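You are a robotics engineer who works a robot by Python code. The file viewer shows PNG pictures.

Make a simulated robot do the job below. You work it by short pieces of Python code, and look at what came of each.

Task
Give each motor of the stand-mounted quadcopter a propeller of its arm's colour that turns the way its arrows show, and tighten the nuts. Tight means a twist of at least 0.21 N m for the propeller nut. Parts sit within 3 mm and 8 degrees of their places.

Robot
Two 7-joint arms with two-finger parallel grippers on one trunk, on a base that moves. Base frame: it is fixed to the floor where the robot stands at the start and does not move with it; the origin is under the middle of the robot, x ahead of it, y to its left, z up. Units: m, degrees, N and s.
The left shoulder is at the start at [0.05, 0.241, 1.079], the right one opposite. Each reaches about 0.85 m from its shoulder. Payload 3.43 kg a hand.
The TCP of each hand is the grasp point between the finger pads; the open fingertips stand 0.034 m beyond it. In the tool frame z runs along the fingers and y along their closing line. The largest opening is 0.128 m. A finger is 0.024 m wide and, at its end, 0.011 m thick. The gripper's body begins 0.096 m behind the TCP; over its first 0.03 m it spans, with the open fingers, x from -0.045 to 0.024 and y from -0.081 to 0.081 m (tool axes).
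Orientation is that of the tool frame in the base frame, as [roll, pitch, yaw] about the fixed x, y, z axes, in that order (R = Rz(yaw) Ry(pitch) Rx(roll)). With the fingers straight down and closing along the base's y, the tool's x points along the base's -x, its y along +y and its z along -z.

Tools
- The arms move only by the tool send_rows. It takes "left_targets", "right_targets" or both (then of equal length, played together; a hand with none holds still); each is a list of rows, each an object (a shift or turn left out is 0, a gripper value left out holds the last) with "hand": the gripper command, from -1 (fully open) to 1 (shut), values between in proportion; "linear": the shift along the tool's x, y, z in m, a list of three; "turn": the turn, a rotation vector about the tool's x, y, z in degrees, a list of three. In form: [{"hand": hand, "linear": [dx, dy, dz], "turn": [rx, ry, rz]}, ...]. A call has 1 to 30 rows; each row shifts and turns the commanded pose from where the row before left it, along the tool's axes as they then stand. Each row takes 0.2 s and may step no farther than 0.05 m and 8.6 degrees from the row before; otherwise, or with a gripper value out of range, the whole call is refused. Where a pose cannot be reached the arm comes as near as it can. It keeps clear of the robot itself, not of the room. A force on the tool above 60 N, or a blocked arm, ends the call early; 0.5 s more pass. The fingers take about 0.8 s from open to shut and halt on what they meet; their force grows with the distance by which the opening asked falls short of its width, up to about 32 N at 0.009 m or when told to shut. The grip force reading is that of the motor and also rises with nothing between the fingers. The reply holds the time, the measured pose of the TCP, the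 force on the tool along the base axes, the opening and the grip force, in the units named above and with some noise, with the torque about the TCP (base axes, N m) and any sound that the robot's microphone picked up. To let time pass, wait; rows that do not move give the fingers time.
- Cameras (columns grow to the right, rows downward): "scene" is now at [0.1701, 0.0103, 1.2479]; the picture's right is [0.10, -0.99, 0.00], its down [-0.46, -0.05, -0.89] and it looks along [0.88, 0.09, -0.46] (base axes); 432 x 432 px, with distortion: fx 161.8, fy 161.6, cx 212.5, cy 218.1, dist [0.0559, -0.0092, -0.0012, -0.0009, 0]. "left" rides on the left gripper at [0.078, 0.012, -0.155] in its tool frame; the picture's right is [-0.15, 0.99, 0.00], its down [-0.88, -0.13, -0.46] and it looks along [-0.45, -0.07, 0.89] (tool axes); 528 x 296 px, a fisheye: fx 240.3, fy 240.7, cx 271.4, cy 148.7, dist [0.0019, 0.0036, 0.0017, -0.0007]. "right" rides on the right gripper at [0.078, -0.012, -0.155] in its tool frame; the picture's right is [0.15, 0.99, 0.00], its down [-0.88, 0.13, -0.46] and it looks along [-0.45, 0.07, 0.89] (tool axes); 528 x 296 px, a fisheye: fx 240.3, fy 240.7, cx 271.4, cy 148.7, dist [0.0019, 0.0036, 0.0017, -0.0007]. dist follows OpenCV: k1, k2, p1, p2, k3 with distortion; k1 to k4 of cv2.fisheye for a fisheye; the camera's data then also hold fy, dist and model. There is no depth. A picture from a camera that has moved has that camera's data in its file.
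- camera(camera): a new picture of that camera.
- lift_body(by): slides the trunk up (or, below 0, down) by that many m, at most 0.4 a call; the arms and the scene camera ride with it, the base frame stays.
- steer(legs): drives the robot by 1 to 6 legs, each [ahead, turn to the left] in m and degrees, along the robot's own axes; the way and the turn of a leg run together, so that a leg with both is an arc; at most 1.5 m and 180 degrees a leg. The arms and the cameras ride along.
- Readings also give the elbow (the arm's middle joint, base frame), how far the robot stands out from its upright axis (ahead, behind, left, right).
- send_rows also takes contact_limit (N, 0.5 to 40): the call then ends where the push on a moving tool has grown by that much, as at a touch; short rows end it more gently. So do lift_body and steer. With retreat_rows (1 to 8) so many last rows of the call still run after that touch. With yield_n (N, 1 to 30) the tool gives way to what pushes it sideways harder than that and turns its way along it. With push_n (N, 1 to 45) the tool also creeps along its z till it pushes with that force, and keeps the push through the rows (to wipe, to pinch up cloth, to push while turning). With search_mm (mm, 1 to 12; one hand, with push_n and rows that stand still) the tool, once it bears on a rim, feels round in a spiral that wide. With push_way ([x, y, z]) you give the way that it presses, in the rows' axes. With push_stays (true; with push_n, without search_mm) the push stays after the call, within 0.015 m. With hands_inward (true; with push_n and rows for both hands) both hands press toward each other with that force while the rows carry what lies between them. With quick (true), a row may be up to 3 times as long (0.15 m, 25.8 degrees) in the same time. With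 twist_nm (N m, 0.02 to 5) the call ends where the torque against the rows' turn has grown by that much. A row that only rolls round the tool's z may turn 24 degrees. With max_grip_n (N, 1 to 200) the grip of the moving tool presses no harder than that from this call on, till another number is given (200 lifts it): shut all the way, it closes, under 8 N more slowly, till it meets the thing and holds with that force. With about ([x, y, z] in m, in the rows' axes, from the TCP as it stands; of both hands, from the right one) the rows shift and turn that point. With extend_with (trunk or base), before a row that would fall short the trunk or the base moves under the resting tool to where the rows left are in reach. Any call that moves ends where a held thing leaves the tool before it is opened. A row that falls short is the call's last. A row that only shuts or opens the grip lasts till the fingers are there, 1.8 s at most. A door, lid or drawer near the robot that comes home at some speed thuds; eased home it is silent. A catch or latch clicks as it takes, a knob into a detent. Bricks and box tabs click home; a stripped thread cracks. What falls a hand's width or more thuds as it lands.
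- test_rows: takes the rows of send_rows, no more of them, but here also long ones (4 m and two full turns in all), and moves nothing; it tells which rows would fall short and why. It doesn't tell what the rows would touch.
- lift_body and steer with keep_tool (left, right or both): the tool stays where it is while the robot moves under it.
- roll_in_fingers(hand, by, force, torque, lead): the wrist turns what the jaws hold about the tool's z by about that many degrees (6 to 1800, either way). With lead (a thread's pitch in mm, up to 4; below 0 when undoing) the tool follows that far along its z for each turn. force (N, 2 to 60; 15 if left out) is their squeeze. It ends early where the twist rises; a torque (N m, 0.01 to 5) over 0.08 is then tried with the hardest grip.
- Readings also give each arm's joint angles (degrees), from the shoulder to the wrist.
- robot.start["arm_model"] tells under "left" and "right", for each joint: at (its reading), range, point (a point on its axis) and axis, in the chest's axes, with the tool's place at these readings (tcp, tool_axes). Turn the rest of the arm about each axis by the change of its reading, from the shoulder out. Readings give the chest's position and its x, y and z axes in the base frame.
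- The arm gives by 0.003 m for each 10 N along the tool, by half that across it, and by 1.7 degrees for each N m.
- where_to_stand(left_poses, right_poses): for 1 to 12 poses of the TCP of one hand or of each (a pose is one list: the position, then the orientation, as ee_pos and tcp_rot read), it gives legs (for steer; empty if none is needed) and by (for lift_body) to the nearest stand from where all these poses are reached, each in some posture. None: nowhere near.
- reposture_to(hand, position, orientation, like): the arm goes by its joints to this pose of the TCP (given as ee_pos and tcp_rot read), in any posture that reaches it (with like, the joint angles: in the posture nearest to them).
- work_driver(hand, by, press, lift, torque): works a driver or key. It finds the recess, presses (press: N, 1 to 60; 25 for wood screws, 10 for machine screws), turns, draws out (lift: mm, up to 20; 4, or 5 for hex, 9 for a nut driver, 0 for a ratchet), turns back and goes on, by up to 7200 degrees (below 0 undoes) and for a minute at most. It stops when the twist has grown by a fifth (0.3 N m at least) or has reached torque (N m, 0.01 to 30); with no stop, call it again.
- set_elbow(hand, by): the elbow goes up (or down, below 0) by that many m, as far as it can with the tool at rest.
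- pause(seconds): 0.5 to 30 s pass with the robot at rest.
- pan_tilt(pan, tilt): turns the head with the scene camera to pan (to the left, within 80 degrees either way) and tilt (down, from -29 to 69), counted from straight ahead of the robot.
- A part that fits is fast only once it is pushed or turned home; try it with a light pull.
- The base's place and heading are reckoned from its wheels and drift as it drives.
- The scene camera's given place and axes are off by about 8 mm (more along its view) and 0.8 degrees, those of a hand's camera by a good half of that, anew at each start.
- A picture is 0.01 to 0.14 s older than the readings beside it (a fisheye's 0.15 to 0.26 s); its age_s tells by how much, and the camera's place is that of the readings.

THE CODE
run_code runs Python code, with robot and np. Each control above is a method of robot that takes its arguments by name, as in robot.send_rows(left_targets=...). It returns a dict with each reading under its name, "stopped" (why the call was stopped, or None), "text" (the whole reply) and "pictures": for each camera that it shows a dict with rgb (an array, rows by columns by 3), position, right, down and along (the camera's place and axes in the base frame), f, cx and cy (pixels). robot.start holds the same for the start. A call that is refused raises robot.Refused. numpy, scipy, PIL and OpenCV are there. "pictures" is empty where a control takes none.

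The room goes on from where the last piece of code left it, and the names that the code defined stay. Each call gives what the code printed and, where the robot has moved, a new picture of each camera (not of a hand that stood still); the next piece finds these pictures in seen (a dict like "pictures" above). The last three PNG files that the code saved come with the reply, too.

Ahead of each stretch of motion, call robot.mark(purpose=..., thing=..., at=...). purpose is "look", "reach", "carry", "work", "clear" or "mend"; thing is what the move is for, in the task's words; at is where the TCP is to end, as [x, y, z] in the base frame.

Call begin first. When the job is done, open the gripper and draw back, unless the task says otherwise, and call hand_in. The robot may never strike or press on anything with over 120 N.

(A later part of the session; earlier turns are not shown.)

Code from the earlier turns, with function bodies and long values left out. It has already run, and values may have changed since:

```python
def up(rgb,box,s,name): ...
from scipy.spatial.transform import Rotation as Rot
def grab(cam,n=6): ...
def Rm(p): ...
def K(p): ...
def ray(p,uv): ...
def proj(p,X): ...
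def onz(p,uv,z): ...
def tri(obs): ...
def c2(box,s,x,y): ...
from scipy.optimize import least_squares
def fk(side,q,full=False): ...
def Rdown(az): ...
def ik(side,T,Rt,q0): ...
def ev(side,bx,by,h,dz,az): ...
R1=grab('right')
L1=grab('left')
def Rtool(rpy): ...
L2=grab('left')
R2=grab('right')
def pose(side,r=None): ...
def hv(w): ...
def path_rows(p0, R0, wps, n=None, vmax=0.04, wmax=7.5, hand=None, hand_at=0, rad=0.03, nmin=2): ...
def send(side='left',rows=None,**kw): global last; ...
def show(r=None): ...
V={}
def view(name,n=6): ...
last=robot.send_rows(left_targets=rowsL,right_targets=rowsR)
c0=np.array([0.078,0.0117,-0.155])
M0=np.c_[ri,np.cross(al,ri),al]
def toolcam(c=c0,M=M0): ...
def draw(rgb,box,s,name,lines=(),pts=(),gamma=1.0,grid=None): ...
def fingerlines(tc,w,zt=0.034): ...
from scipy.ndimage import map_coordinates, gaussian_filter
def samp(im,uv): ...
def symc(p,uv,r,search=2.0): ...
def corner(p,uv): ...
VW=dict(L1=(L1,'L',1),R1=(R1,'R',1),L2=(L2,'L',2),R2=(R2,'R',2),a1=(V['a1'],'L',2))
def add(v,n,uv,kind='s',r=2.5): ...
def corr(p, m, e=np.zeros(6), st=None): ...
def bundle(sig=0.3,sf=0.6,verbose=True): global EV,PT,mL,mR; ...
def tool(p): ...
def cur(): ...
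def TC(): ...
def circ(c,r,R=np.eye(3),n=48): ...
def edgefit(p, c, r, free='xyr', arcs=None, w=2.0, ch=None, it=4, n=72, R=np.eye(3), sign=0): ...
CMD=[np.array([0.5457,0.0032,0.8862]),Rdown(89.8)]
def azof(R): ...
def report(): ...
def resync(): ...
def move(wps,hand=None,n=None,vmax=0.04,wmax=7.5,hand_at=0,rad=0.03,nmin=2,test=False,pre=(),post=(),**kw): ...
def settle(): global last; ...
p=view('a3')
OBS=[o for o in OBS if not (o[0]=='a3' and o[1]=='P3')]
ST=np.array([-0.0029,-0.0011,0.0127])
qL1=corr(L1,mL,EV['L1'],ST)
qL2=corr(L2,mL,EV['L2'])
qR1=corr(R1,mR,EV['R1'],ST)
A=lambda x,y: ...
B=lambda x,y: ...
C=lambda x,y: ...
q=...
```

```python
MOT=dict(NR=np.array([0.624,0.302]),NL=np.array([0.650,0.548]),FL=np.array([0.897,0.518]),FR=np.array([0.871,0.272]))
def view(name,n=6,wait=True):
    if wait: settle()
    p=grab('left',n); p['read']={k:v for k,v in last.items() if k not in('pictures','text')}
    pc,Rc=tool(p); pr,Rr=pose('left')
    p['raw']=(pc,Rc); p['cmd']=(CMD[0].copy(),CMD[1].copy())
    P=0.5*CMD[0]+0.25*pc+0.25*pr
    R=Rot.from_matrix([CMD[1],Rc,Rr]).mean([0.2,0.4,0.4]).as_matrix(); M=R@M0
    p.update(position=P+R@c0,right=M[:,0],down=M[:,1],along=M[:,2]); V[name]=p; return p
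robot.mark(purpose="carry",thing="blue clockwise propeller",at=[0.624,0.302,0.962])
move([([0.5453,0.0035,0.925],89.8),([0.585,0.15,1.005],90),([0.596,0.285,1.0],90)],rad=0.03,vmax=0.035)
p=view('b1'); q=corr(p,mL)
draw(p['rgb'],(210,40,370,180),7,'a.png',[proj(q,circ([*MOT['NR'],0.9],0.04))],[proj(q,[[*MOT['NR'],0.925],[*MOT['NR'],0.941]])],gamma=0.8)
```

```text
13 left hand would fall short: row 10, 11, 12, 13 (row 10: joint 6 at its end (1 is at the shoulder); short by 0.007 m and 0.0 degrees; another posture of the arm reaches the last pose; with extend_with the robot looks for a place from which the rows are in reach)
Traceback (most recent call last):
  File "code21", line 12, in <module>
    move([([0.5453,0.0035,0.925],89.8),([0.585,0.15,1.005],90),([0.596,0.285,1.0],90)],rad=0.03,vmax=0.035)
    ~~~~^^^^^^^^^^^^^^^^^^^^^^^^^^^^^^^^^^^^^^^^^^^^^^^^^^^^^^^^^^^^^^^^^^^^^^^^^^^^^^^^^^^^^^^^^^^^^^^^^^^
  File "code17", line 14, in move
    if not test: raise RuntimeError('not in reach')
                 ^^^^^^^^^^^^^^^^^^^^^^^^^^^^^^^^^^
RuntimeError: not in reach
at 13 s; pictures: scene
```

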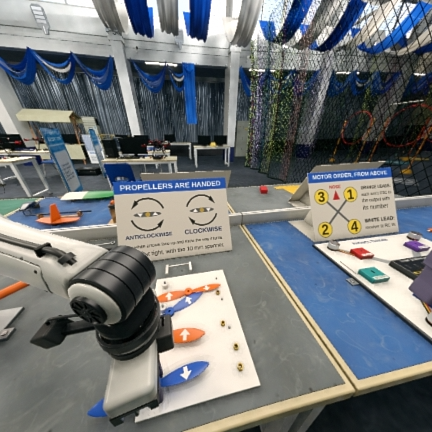

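```python
tg=dict(N1=(0.527,-0.156,0.853),N4=(0.70,-0.168,0.853),P2=(0.62,0,0.87),P4=(0.728,-0.085,0.855),NRl=(0.596,0.285,1.0),NR=(0.624,0.302,0.96),NL=(0.65,0.548,0.96),FL=(0.897,0.518,0.96),FLh=(0.897,0.518,0.99),FR=(0.871,0.272,0.97))
for dz in (0.06,0.1,0.13): ev('left',0.2493,-0.0005,-23.9,dz,90)
print(robot.where_to_stand(left_poses=[[*v,180,0,90] for v in tg.values()])['text'])
```

```text
left 0.2493 -0.0005 -23.9 0.06 90
   N1 [  95.    7. -103.  110.   90.  -76.   36.] 0.0 [0.68 0.09 1.16]
   N4 [  93.   14. -103.   84.   94.  -78.    3.] 0.0 [0.69 0.13 1.15]
   P2 [  97.   44. -104.  128.   88.  -79.   18.] 0.0 [0.69 0.29 1.16]
   P4 [  94.   29. -104.   95.   92.  -78.   -1.] 0.0 [0.7  0.21 1.15]
   NRl [  91.  113.  -65.  141.  110. -106.  -35.] 0.0 [0.42 0.51 1.15]
   NR [  96.  113.  -80.  137.  100. -102.  -41.] 0.0 [0.42 0.51 1.13]
   NL [ 87. 124. -79.  96.  93. -98. -94.] 0.0 [0.36 0.51 1.15]
   FL [ 108.   70. -108.   30.   94.  -95. -107.] 0.0 [0.62 0.41 1.17]
   FLh [ 113.   68. -110.   27.   93.  -98. -109.] 0.0 [0.62 0.4  1.18]
   FR [ 112.   72. -107.   81.   96.  -95.  -57.] 0.0 [0.61 0.42 1.18]
left 0.2493 -0.0005 -23.9 0.1 90
   N1 [  90.    6. -107.  108.   84.  -74.   36.] 0.0 [0.68 0.09 1.17]
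   N4 [  89.   13. -105.   82.   91.  -75.    3.] 0.0 [0.69 0.12 1.17]
   P2 [  92.   43. -107.  126.   81.  -76.   18.] 0.0 [0.69 0.28 1.18]
   P4 [  90.   28. -106.   93.   89.  -74.   -1.] 0.0 [0.7  0.2  1.17]
   NRl [  96.  115.  -79.  144.  102. -102.  -36.] 0.0 [0.41 0.51 1.17]
   NR [ 98. 115. -92. 139.  92. -96. -42.] 0.0 [0.41 0.51 1.16]
   NL [ 92. 125. -87.  97.  90. -94. -94.] 0.0 [0.35 0.51 1.18]
   FL [ 101.   72. -106.   33.   97.  -90. -106.] 0.0 [0.61 0.42 1.19]
   FLh [ 106.   71. -107.   31.   95.  -93. -106.] 0.0 [0.62 0.41 1.21]
   FR [ 106.   73. -105.   83.   95.  -90.  -57.] 0.0 [0.61 0.42 1.2 ]
left 0.2493 -0.0005 -23.9 0.13 90
   N1 [  86.    6. -109.  106.   80.  -73.   36.] 0.0 [0.68 0.09 1.18]
   N4 [  86.   12. -106.   80.   89.  -72.    2.] 0.0 [0.69 0.12 1.18]
   P2 [  88.   42. -109.  124.   77.  -74.   19.] 0.0 [0.69 0.28 1.19]
   P4 [  87.   27. -107.   91.   86.  -72.   -1.] 0.0 [0.7  0.2  1.19]
   NRl [ 113.  116.  -99.  144.   94. -105.  -37.] 3.6 [0.41 0.51 1.16]
   NR [ 97. 115. -98. 139.  87. -91. -43.] 0.0 [0.41 0.51 1.19]
   NL [ 94. 125. -93.  97.  88. -90. -94.] 0.0 [0.35 0.51 1.2 ]
   FL [  95.   72. -105.   33.   99.  -86. -106.] 0.0 [0.61 0.42 1.21]
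   FLh [ 101.   72. -106.   33.   97.  -90. -106.] 0.0 [0.61 0.42 1.22]
   FR [ 101.   73. -105.   83.   94.  -86.  -56.] 0.0 [0.61 0.42 1.23]
legs: [[0.0, -90.0], [-0.075, 0.0], [0.0, 90.0]]
by: 0.0
at 13 s; pictures: scene
```

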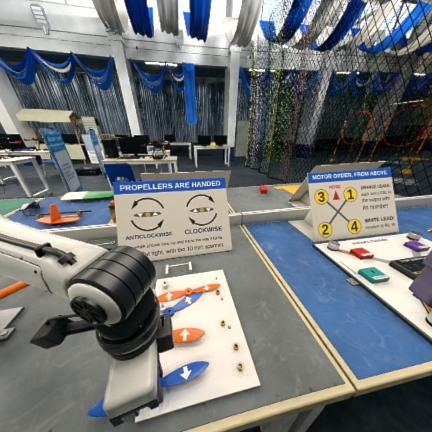

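```python
robot.mark(purpose="carry",thing="blue clockwise propeller",at=[0.624,0.302,0.962])
z0=last['chest position'][2]
last=robot.lift_body(by=0.065); show()
CMD[0]=CMD[0]+[0,0,0.065]; report()
move([([0.575,0.11,0.995],90),([0.598,0.285,0.995],90)],rad=0.04,vmax=0.035)
p=view('b1'); q=corr(p,mL)
draw(p['rgb'],(210,40,370,180),7,'a.png',[proj(q,circ([*MOT['NR'],0.9],0.04))],[proj(q,[[*MOT['NR'],0.925],[*MOT['NR'],0.941]])],gamma=0.8)
```

```text
t 14.2 stop: None | pos [0.5458, 0.0046, 0.9326] [180.0, 0.2, 89.8] F [-0.9, -0.3, -0.8] T [0.01, -0.02, -0.02] open 0.0201 32.5 q [105.8, 39.6, -98.4, 139.6, 99.2, -81.8, 32.1] elb [0.6912, 0.2657, 1.2059] chest z 1.142
   cam pose [0.5474 0.0054 0.933 ] - CMD mm [ 2.1  1.9 -1.3] read-CMD [ 0.5  1.1 -1.7] tilt [-0.04 -0.09] az 89.8
11 left hand would fall short: row 4, 5, 6, 7, 8, 9, 10 (row 4: joint 4 at its end (1 is at the shoulder); short by 0.023 m and 0.0 degrees; another posture of the arm reaches the last pose; with extend_with the robot looks for a place from which the rows are in reach)
Traceback (most recent call last):
  File "code23", line 6, in <module>
    move([([0.575,0.11,0.995],90),([0.598,0.285,0.995],90)],rad=0.04,vmax=0.035)
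    ~~~~^^^^^^^^^^^^^^^^^^^^^^^^^^^^^^^^^^^^^^^^^^^^^^^^^^^^^^^^^^^^^^^^^^^^^^^^
  File "code17", line 14, in move
    if not test: raise RuntimeError('not in reach')
                 ^^^^^^^^^^^^^^^^^^^^^^^^^^^^^^^^^^
RuntimeError: not in reach
at 14 s; pictures: scene, right, left
```

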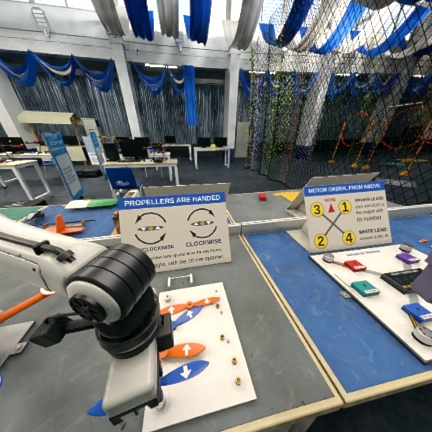

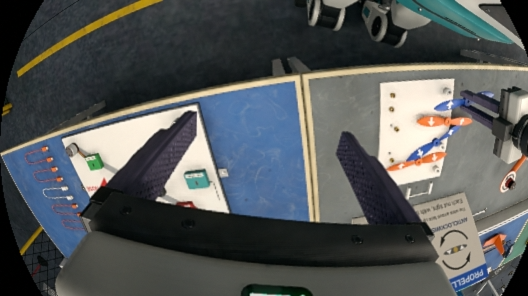

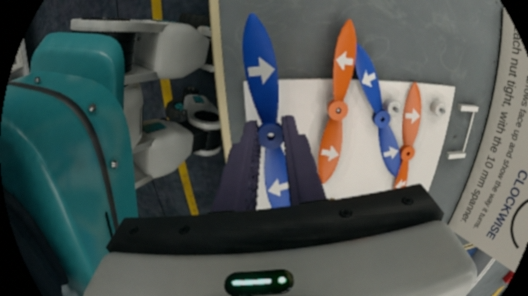

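```python
move([([0.635,0.11,0.995],90),([0.654,0.284,0.995],90)],rad=0.05,vmax=0.035)
p=view('b1'); q=corr(p,mL)
draw(p['rgb'],(190,40,350,180),7,'a.png',[proj(q,circ([*MOT['NR'],0.9],0.04))],[proj(q,[[*MOT['NR'],0.925],[*MOT['NR'],0.941]])],gamma=0.8)
```

```text
t 17.0 stop: None | pos [0.6563, 0.2853, 0.9926] [180.0, 0.0, 90.1] F [0.0, 0.2, 0.9] T [0.01, -0.01, 0.0] open 0.0201 31.9 q [115.8, 103.6, -92.6, 131.2, 100.7, -110.7, -36.3] elb [0.475, 0.4992, 1.1172] chest z 1.1442
   >> left joints allow a turn about the tool's z of: [130.0, -210.0]
   cam pose [0.6565 0.2857 0.9933] - CMD mm [ 2.5  1.7 -1.7] read-CMD [ 2.3  1.3 -2.4] tilt [ 0.05 -0.13] az 90.2
at 18 s; pictures: scene, left, a.png
```

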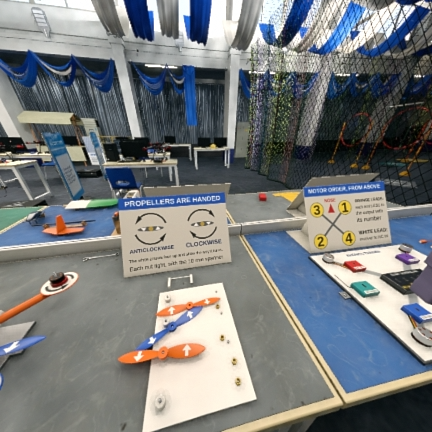

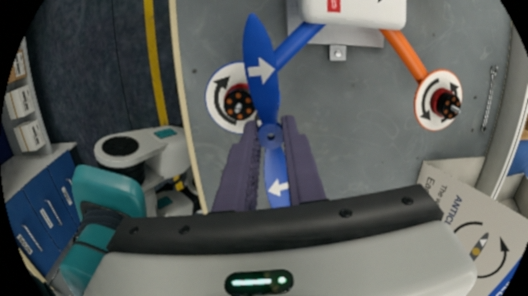

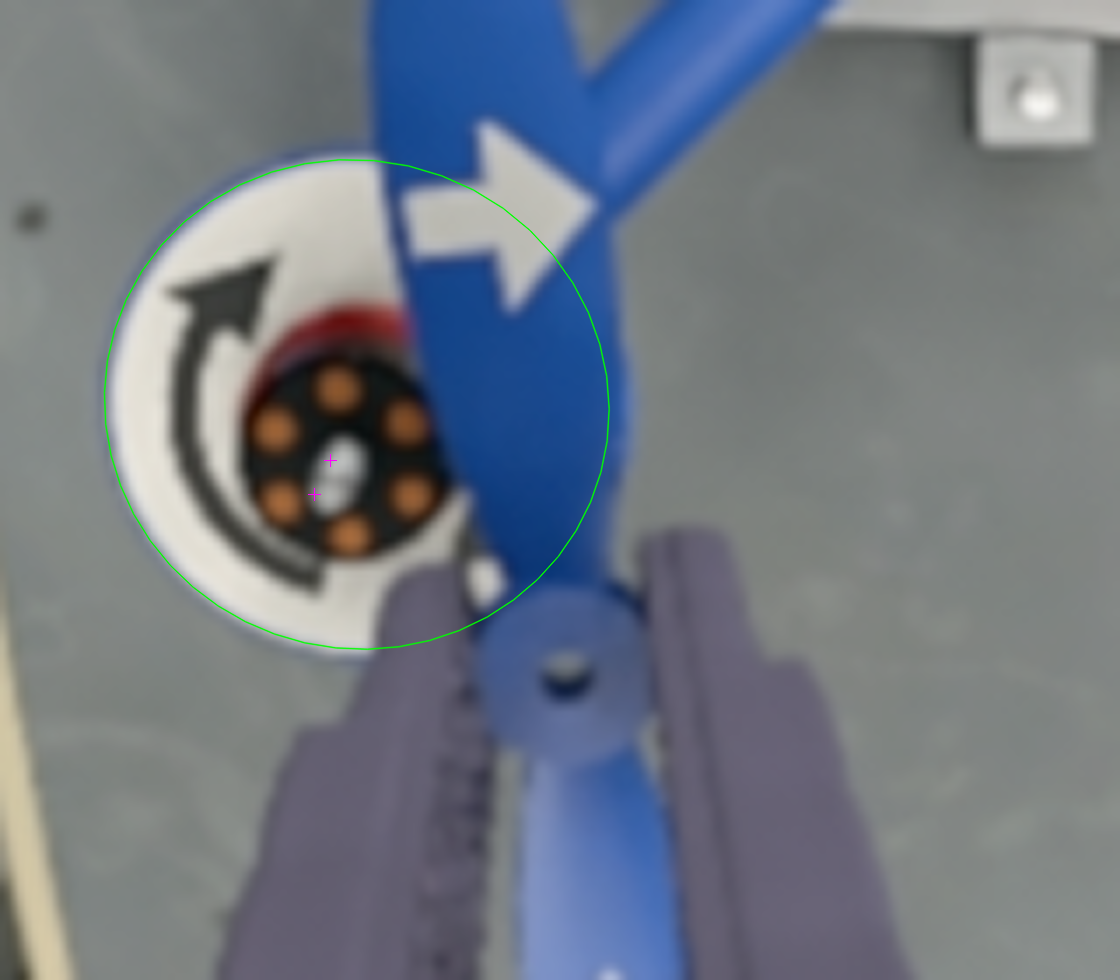

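```python
def dots(p,c,r0=0.0108,free='xy',ph=None,thr=25,verbose=False,rfix=False,R=np.eye(3)):
    # motor top from its six copper dots
    im=p['rgb'].astype(float); s=gaussian_filter(np.clip(im[...,0]-im[...,2],0,None)*(im[...,1]>0.42*im[...,0]),0.5)[...,None]
    c=np.array(c,float); ang=lambda ph:np.c_[np.cos(np.radians(ph+60*np.arange(6))),np.sin(np.radians(ph+60*np.arange(6))),np.zeros(6)]@R.T
    best=max(((np.minimum(samp(s,proj(p,c+[dx,dy,0]+r0*ang(a))),70).sum(),dx,dy,a) for dx in np.arange(-.004,.0041,.001) for dy in np.arange(-.004,.0041,.001) for a in (range(0,60,5) if ph is None else [ph])))
    c=c+[best[1],best[2],0];a=best[3]
    uv=proj(p,c+r0*ang(a)); sc=np.linalg.norm(uv-uv.mean(0),axis=1).mean(); rr=0.42*sc
    g=np.mgrid[-rr:rr+.01:.25,-rr:rr+.01:.25].reshape(2,-1).T;g=g[np.hypot(*g.T)<rr]
    E=[];M=[]
    for u in uv:
        for _ in range(5):
            v=samp(s,u+g)[:,0];w=np.maximum(v-0.4*v.max(),0);u=u+w@g/(w.sum()+1e-9)
        E.append(u);M.append((v.max(),w.sum()))
    E=np.array(E);M=np.array(M);ok=(M[:,0]>thr)&(M[:,1]>0.6*np.median(np.sort(M[:,1])[-3:]))
    idx=['xyzr'.index(k) for k in free];x=np.r_[c,r0]
    def f(y):
        z=x.copy();z[idx]=y[:-1];return (proj(p,z[:3]+z[3]*ang(y[-1]))-E)[ok].ravel()
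    sol=least_squares(f,np.r_[x[idx],a],x_scale=[1e-3]*len(idx)+[1],loss='soft_l1',f_scale=.2);x[idx]=sol.x[:-1]
    if verbose: print('dots',ok.astype(int),'c',x[:3],'r',round(x[3],5),'ph',round(sol.x[-1],1),'rms',np.sqrt((sol.fun**2).mean()).round(2))
    return x[:3],x[3],sol.x[-1]
q=corr(V['b1'],mL)
c,r,ph=dots(q,[0.626,0.302,0.925],free='xyr',verbose=True); VW['b1']=(V['b1'],'L',2); OBS.append(('b1','NR',proj(q,c)))
c,r,ph=dots(qL2,[0.626,0.302,0.925],free='xyr',verbose=True); OBS.append(('L2','NR',proj(qL2,c)))
c,r,ph=dots(qL1,[0.626,0.302,0.925],free='xyr',verbose=True); OBS.append(('L1','NR',proj(qL1,c)))
OBS.append(('R1','NR',c2((440,130),8,356,283)))
c,r,ph=dots(q,[0.871,0.272,0.925],free='xyr',verbose=True); OBS.append(('b1','FR',proj(q,c)))
c,r,ph=dots(qL2,[0.871,0.272,0.925],free='xyr',verbose=True); OBS.append(('L2','FR',proj(qL2,c)))
bundle(verbose=False); print(PT['NR'],PT['FR'],PT['P1'],PT['P2'])
q=corr(V['b1'],mL,EV['b1'])
for z in (0.937,0.940,0.943): print(z,onz(q,c2((190,40),7,329,497),z))
print(edgefit(q,[*PT['NR'][:2],0.9],0.04,'xyr',arcs=[(100,260)],ch=[.3,.7,0],sign=-1,w=3))
tc=TC();tc['rgb']=V['b1']['rgb']
u=symc(tc,c2((190,40),7,567,675),11,1.5);print(u,[onz(tc,u,z) for z in (0.026,0.0275,0.029)])
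draw(V['b1']['rgb'],(250,115,295,160),20,'a.png',[proj(tc,circ(onz(tc,u,0.0275),r)) for r in (0.011,0.0032)],gamma=0.7)
draw(V['b1']['rgb'],(215,80,265,130),20,'b.png',gamma=0.7)
draw(V['b1']['rgb'],(410,60,510,140),10,'c.png',gamma=0.7)
```

```text
dots [1 1 1 1 1 1] c [0.6257 0.3012 0.925 ] r 0.01092 ph 23.7 rms 0.07
dots [1 0 1 1 1 1] c [0.6257 0.3021 0.925 ] r 0.01087 ph 23.7 rms 0.18
dots [1 1 1 1 1 1] c [0.624 0.302 0.925] r 0.01095 ph 23.7 rms 0.13
dots [1 1 1 1 1 1] c [0.8745 0.2733 0.925 ] r 0.01094 ph 23.1 rms 1.99
dots [1 1 1 1 1 1] c [0.8733 0.2737 0.925 ] r 0.01075 ph 18.0 rms 0.94
mL [ 0.8612  0.04   -5.2201] [0.0214 0.0225 0.0103] sd [0.6387 0.5993 0.8162] [0.1505 0.1556 0.1307]
mR [-0.8881 -1.7201 -1.0469] [0.3207 0.2545 0.1573] st [-0.0021 -0.0009  0.0112]
L1 rms 0.5 max 2.38 [-0.2  0.2  0.1] [ 0.1   0.08 -0.08]
R1 rms 0.45 max 1.68 [ 0.1 -0.3 -0. ] [-0.05  0.01  0.08]
L2 rms 0.14 max 0.38 [-0.3 -0.3 -0.1] [-0.09  0.05 -0.04]
R2 rms 0.46 max 1.77 [-0.1  0.3  0. ] [ 0.08  0.   -0.08]
a1 rms 0.15 max 0.31 [ 0.2 -0.2 -0. ] [-0.06 -0.03  0.21]
a2 rms 0.18 max 0.37 [0.4 0.3 0.8] [-0.01 -0.12  0.03]
a3 rms 0.1 max 0.24 [-0.  -0.1 -0.5] [ 0.02  0.04 -0.07]
b1 rms 0.02 max 0.04 [-0.2  0.1 -0.1] [ 0.02  0.04 -0.01]
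fing rms 0.44 max 1.01 [[-0.1, -0.6], [-1.0, -0.2], [0.5, -0.2], [0.0, 0.2], [0.0, 0.9], [0.1, 0.0], [0.1, 0.4]] 
[0.6255 0.3016 0.9256] [0.8736 0.2734 0.9255] [0.5462 0.0039 0.8421] [ 0.6211 -0.0052  0.8418]
0.937 [0.6247 0.3004 0.937 ]
0.94 [0.6253 0.3013 0.94  ]
0.943 [0.6259 0.3022 0.943 ]
(array([0.6252, 0.3015, 0.9   ]), np.float64(0.04035228569182915), 0.06630283361558661)
[270.723  137.5567] [array([-0.0031,  0.    ,  0.026 ]), array([-0.0038, -0.0001,  0.0275]), array([-0.0045, -0.0002,  0.029 ])]
at 18 s; pictures: a.png, b.png, c.png
```

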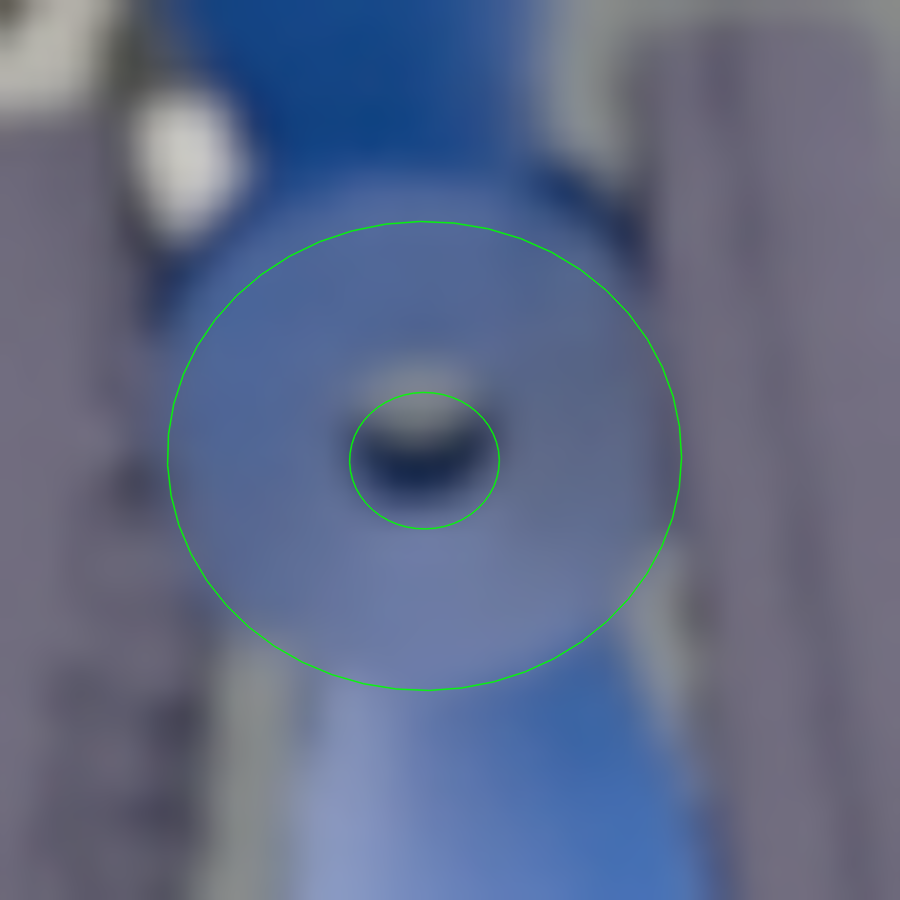

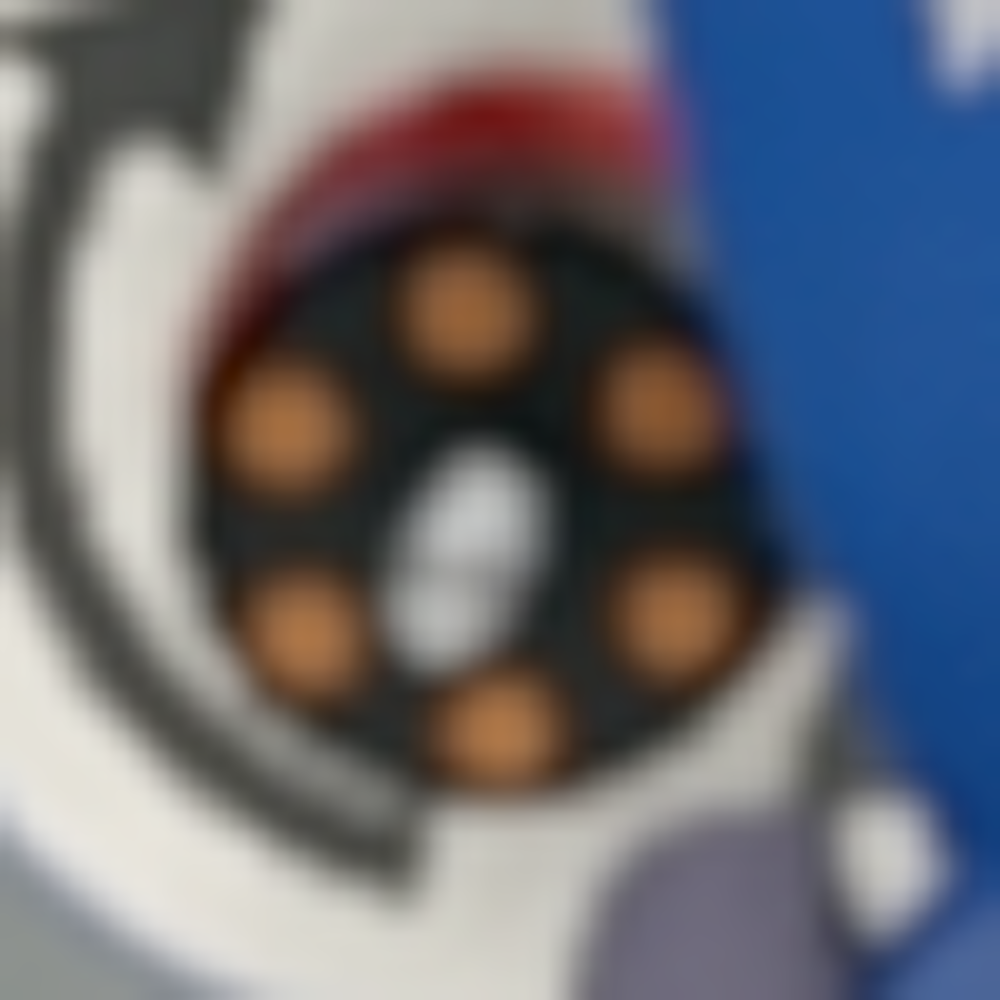

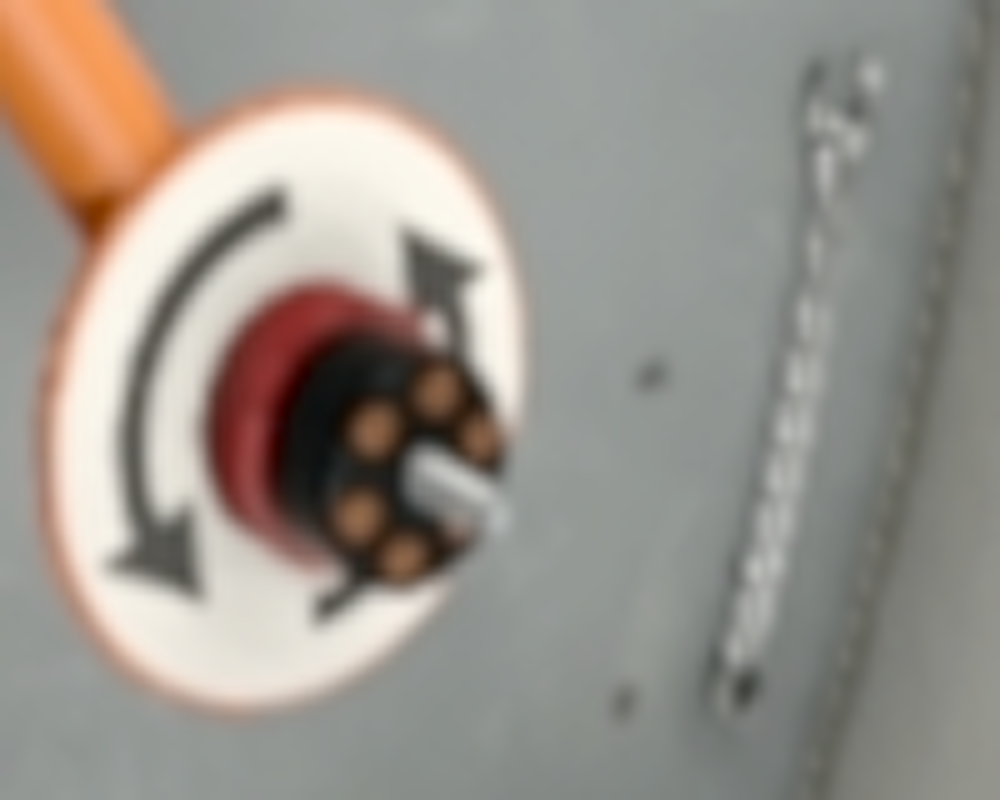

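```python
def tpose(v):
    p,R=tool(V[v]); e=EV.get(v,np.zeros(6)); return p+e[:3],Rot.from_rotvec(e[3:]).as_matrix()@R
def tcv(v):
    t=TC();t['rgb']=V[v]['rgb'];return t
tc=tcv('b1'); hub=onz(tc,(270.5,136.0),0.026); print('hub',hub)
P,R=tpose('b1'); m=R.T@(PT['NR']-P); print('motor in tool',m,P)
d=R@(m-hub); tgt=CMD[0]+[d[0],d[1],0]; tgt[2]=CMD[0][2]+(0.9775-P[2]); print(tgt)
robot.mark(purpose="carry",thing="blue clockwise propeller",at=[*tgt[:2],0.96])
move([(tgt+[0,0,0.008],90),(tgt,90)],vmax=0.02,rad=0.008)
p=view('b2'); q=corr(p,mL)
draw(p['rgb'],(215,65,325,175),9,'a.png',[proj(q,circ([*PT['NR'][:2],0.9],0.0403))],[proj(q,[PT['NR'],[*PT['NR'][:2],0.941]])],gamma=0.8)
```

```text
hub [-0.0017  0.      0.026 ]
motor in tool [ 0.017  -0.0295  0.0683] [0.655  0.2847 0.9939]
[0.6244 0.3026 0.9786]
t 18.8 stop: None | pos [0.6243, 0.304, 0.9764] [-179.6, 0.0, 90.0] F [-0.4, -0.6, -0.1] T [0.0, -0.03, 0.02] open 0.0201 32.3 q [103.9, 112.1, -83.7, 136.3, 100.7, -107.3, -40.5] elb [0.4264, 0.5073, 1.1226] chest z 1.1438
   >> left joints allow a turn about the tool's z of: [130.0, -210.0]
   cam pose [0.6251 0.3044 0.977 ] - CMD mm [ 0.7  1.8 -1.6] read-CMD [-0.1  1.4 -2.2] tilt [-0.35  0.15] az 90.0
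at 19 s; pictures: scene, left, a.png
```

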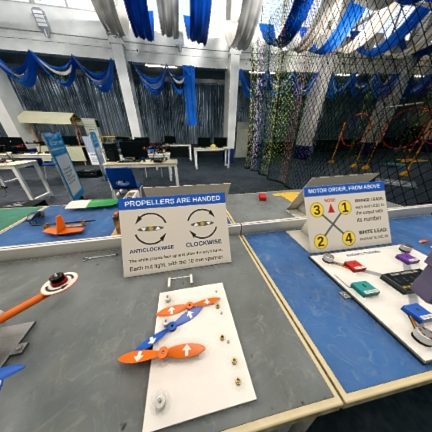

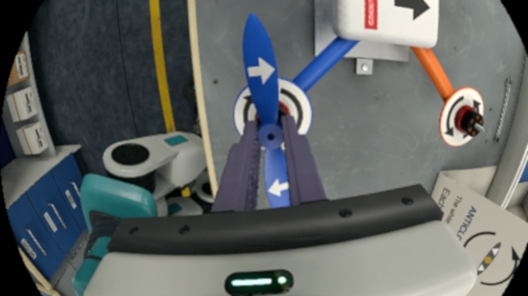

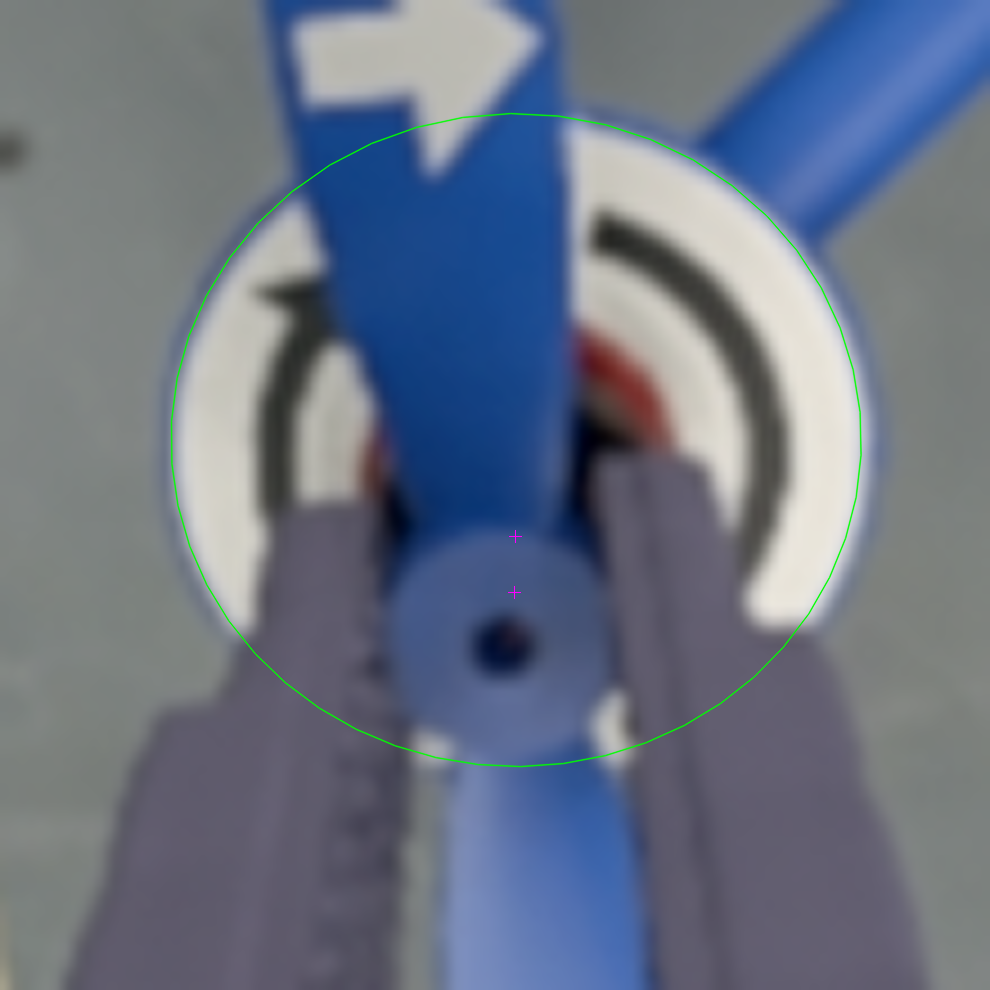

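```python
def discfit(v,xy,arcs,free='xy',r=0.04035,z=0.9):
    q=corr(V[v],mL,EV.get(v,np.zeros(6)))
    return edgefit(q,[xy[0],xy[1],z],r,free,arcs=arcs,ch=[.3,.7,0],sign=-1,w=2.5,n=144)
for fr in ('xy','xyr'):
    c,r,e=discfit('b2',PT['NR'],[(-28,75),(140,208)],fr); print(c,r,e)
c,r,e=discfit('b2',PT['NR'],[(-28,75),(140,208)],'xy')
P,R=tpose('b2'); hub=onz(tcv('b2'),symc(V['b2'],(270.5,136.2),5,1),0.026); print(hub,symc(V['b2'],(270.5,136.2),5,1))
hb=P+R@(hub+[0,0,.006]); print('hub world',hb,'offset',c[:2]-hb[:2])
print(dots(corr(V['b2'],mL),PT['FR'],ph=23.7,verbose=True))
```

```text
[0.6259 0.3007 0.9   ] 0.04035 0.11346607946199144
[0.6259 0.3006 0.9   ] 0.04040941787345755 0.10388322980749418
[-0.0018 -0.      0.026 ] [270.4443 136.2108]
hub world [0.6243 0.301  0.9461] offset [ 0.0016 -0.0003]
dots [1 1 1 1 1 1] c [0.875  0.2719 0.9255] r 0.0108 ph 21.7 rms 1.9
(array([0.875 , 0.2719, 0.9255]), np.float64(0.0108), np.float64(21.729691314697533))
at 19 s; pictures: none, as the robot has not moved
```

```python
def down(dxy,dz,limit=4,step=0.004,**kw):
    R=CMD[1]; rows=[]
    if np.linalg.norm(dxy)>0: rows+=[dict(linear=[float(v) for v in R.T@np.array([dxy[0],dxy[1],0])])]
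    n=max(1,int(np.ceil(dz/step))); rows+=[dict(linear=[float(v) for v in R.T@np.array([0,0,-dz/n])]) for _ in range(n)]
    send('left',rows,contact_limit=limit,**kw)
    CMD[0]=CMD[0]+[dxy[0],dxy[1],-dz]; report()
    if last['stopped']: CMD[0][2]=(cur()[0][2]+last['left_ee_pos'][2])/2
down([0.0016,-0.0003],0.021)
p=view('b3'); show()
draw(p['rgb'],(215,65,325,175),9,'a.png',gamma=0.8)
```

```text
t 21.1 stop: stopped in row 6 (left hand): the force on the tool changed by as much as was asked; the commanded pose now lies on the row's line, as far along as the tool got | pos [0.6258, 0.3032, 0.9647] [-180.0, 0.0, 90.0] F [-2.1, -2.2, 0.0] T [-0.02, 0.0, 0.01] open 0.0201 31.8 q [95.7, 113.3, -80.3, 136.7, 99.5, -101.7, -41.8] elb [0.4159, 0.5076, 1.1344] chest z 1.1438
   >> left joints allow a turn about the tool's z of: [130.0, -210.0]
   >> stopped in row 6 (left hand): the force on the tool changed by as much as was asked; the commanded pose now lies on the row's line, as far along as the tool got
   cam pose [0.6266 0.3028 0.9654] - CMD mm [0.6 0.5 7.9] read-CMD [-0.2  0.9  7.1] tilt [ 0.06 -0.03] az 90.0
t 21.6 stop: None | pos [0.6259, 0.3033, 0.9647] [-180.0, 0.0, 90.0] F [-1.3, -3.0, -0.5] T [-0.05, 0.01, 0.0] open 0.0201 32.0 q [95.7, 113.3, -80.3, 136.7, 99.5, -101.7, -41.8] elb [0.4159, 0.5076, 1.1344] chest z 1.1439
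at 22 s; pictures: scene, left, a.png
```

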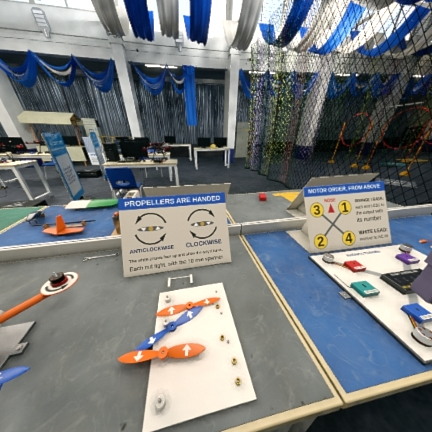

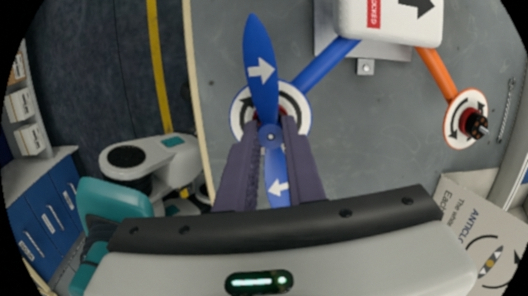

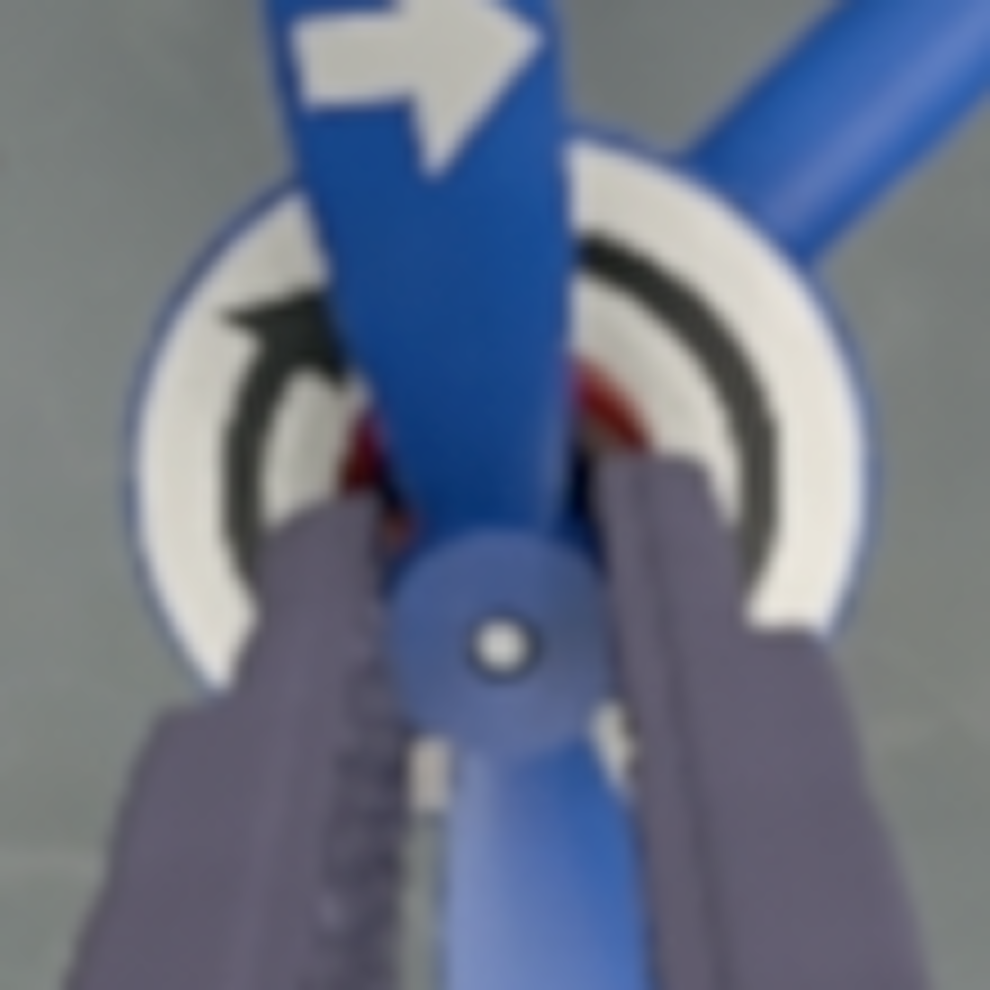

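```python
down([-0.0002,-0.0005],0.010,limit=6,step=0.0025)
p=view('b4'); show()
draw(p['rgb'],(215,65,325,175),9,'a.png',gamma=0.8)
print(discfit('b3',PT['NR'],[(-20,72),(140,208)],'xyr'),discfit('b4',PT['NR'],[(-15,72),(140,208)],'xyr'))
```

```text
t 22.8 stop: stopped in row 3 (left hand): the force on the tool changed by as much as was asked; the commanded pose now lies on the row's line, as far along as the tool got | pos [0.6258, 0.3032, 0.9647] [179.9, -0.1, 90.1] F [-0.3, -0.8, 1.0] T [0.01, 0.01, 0.01] open 0.0201 32.5 q [95.5, 113.2, -80.1, 136.8, 99.5, -101.7, -41.6] elb [0.4153, 0.5095, 1.1365] chest z 1.1438
   >> left joints allow a turn about the tool's z of: [130.0, -210.0]
   >> stopped in row 3 (left hand): the force on the tool changed by as much as was asked; the commanded pose now lies on the row's line, as far along as the tool got
   cam pose [0.6266 0.3027 0.9654] - CMD mm [ 0.8  0.9 10.3] read-CMD [-0.   1.4  9.6] tilt [0.11 0.07] az 90.0
t 23.3 stop: None | pos [0.6258, 0.3032, 0.9647] [-180.0, -0.1, 90.1] F [0.1, -0.5, 0.1] T [0.0, 0.04, -0.01] open 0.0201 32.3 q [95.5, 113.2, -80.1, 136.8, 99.5, -101.7, -41.6] elb [0.4153, 0.5095, 1.1365] chest z 1.1439
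(array([0.6258, 0.3016, 0.9   ]), np.float64(0.040287695702801926), 0.10861344368094124) (array([0.6256, 0.3013, 0.9   ]), np.float64(0.040286094941336226), 0.10361025653467346)
at 23 s; pictures: scene, a.png
```

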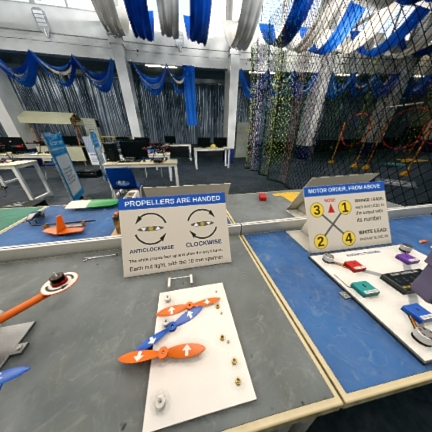

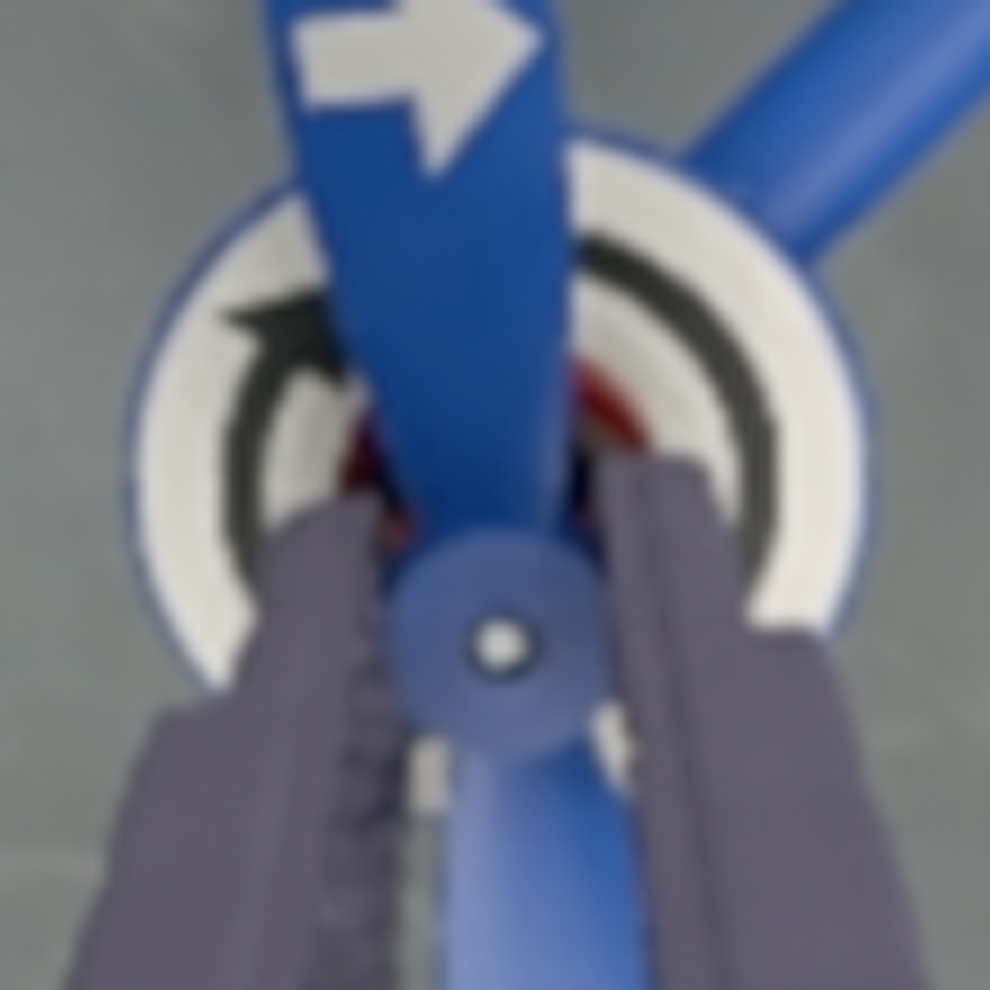

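```python
robot.mark(purpose="clear",thing="blue clockwise propeller",at=[*CMD[0]])
send('left',[dict(hand=hv(0.034))])
p=view('b5'); show()
draw(p['rgb'],(215,65,325,175),9,'a.png',gamma=0.8)
```

```text
t 24.1 stop: None | pos [0.6259, 0.3031, 0.9647] [-180.0, -0.1, 90.1] F [-0.7, 0.2, 0.5] T [0.02, -0.01, -0.01] open 0.0338 0.1 q [95.5, 113.2, -80.1, 136.8, 99.5, -101.7, -41.6] elb [0.4153, 0.5095, 1.1365] chest z 1.1439
   >> left joints allow a turn about the tool's z of: [130.0, -210.0]
t 24.6 stop: None | pos [0.6259, 0.3031, 0.9647] [-180.0, -0.1, 90.1] F [-1.0, 0.7, 0.8] T [0.01, 0.03, 0.0] open 0.0338 0.0 q [95.5, 113.2, -80.1, 136.8, 99.5, -101.7, -41.6] elb [0.4153, 0.5095, 1.1365] chest z 1.1439
at 25 s; pictures: scene, left, a.png
```

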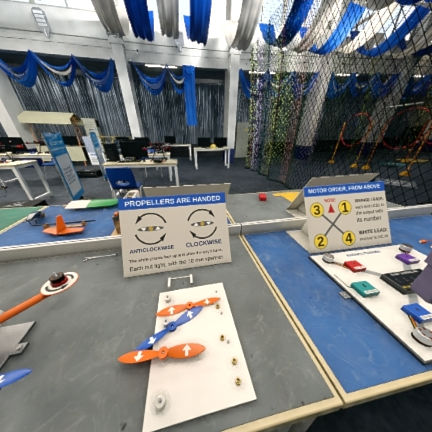

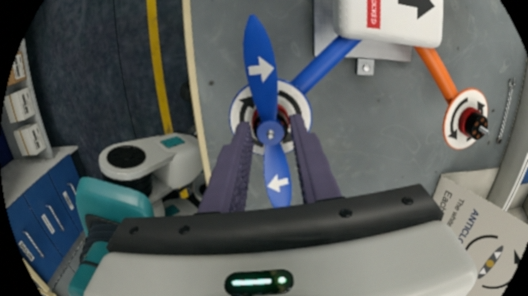

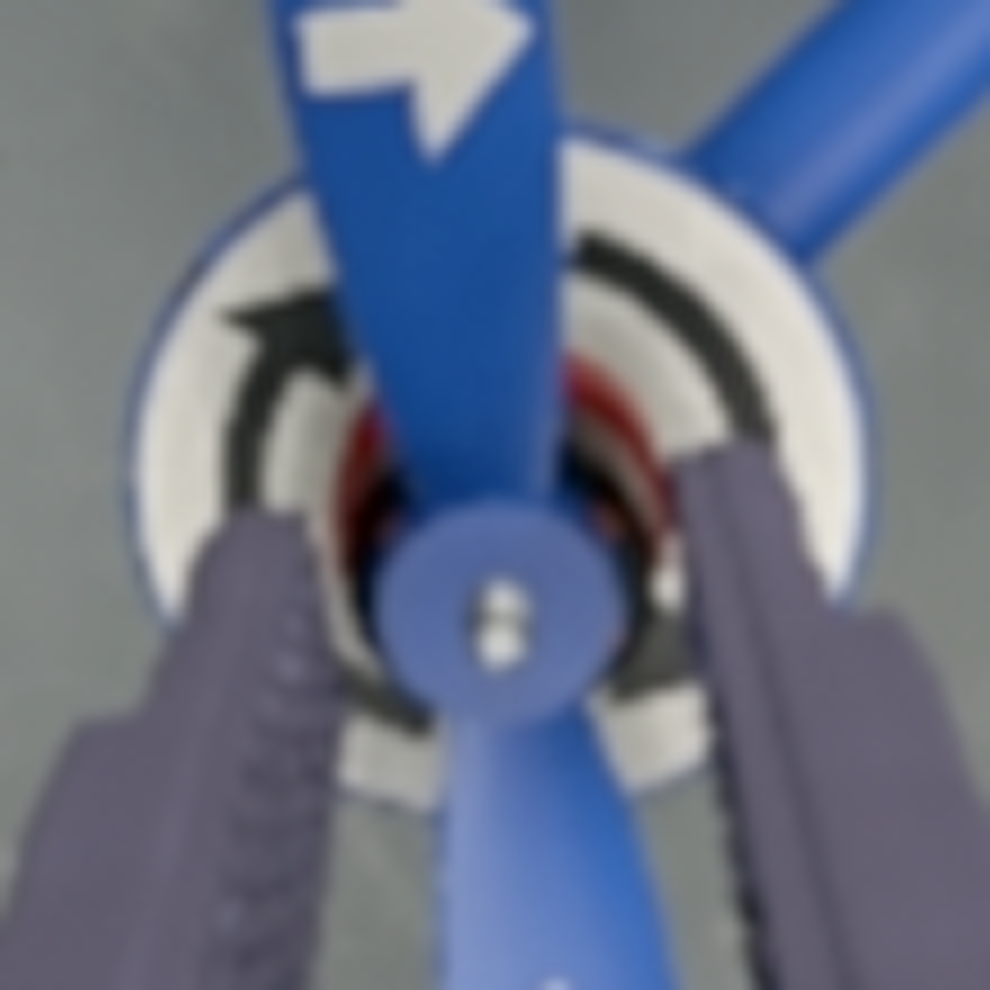

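```python
CMD[0]=CMD[0]+[0.0005,0.001,0]
robot.mark(purpose="reach",thing="orange anticlockwise propeller",at=[0.6211,-0.0052,0.871])
x,y,z=CMD[0]
move([([x,y,1.0],90),([0.655,0.15,0.995],84),([0.6211,-0.0052,0.925],78),([0.6211,-0.0052,0.886],78)],hand=hv(0.036),rad=0.03,vmax=0.04)
p=view('c1'); q=corr(p,mL)
draw(p['rgb'],(200,60,400,210),6,'a.png',fingerlines(TC(),last['left_opening']),[proj(q,np.array(list(PT.values())))],gamma=0.8)
```

```text
t 27.8 stop: None | pos [0.6215, -0.0062, 0.8845] [-179.7, -0.1, 78.0] F [-0.2, -0.2, -0.3] T [0.03, 0.02, -0.02] open 0.0362 0.0 q [80.8, 43.7, -85.5, 126.7, 83.9, -92.5, 4.5] elb [0.6861, 0.2858, 1.1109] chest z 1.1468
   >> left joints allow a turn about the tool's z of: [170.0, -170.0]
   cam pose [ 0.6225 -0.0069  0.884 ] - CMD mm [ 1.4 -1.7 -2. ] read-CMD [ 0.4 -1.  -1.5] tilt [-0.27  0.09] az 78.0
at 28 s; pictures: scene, left, a.png
```

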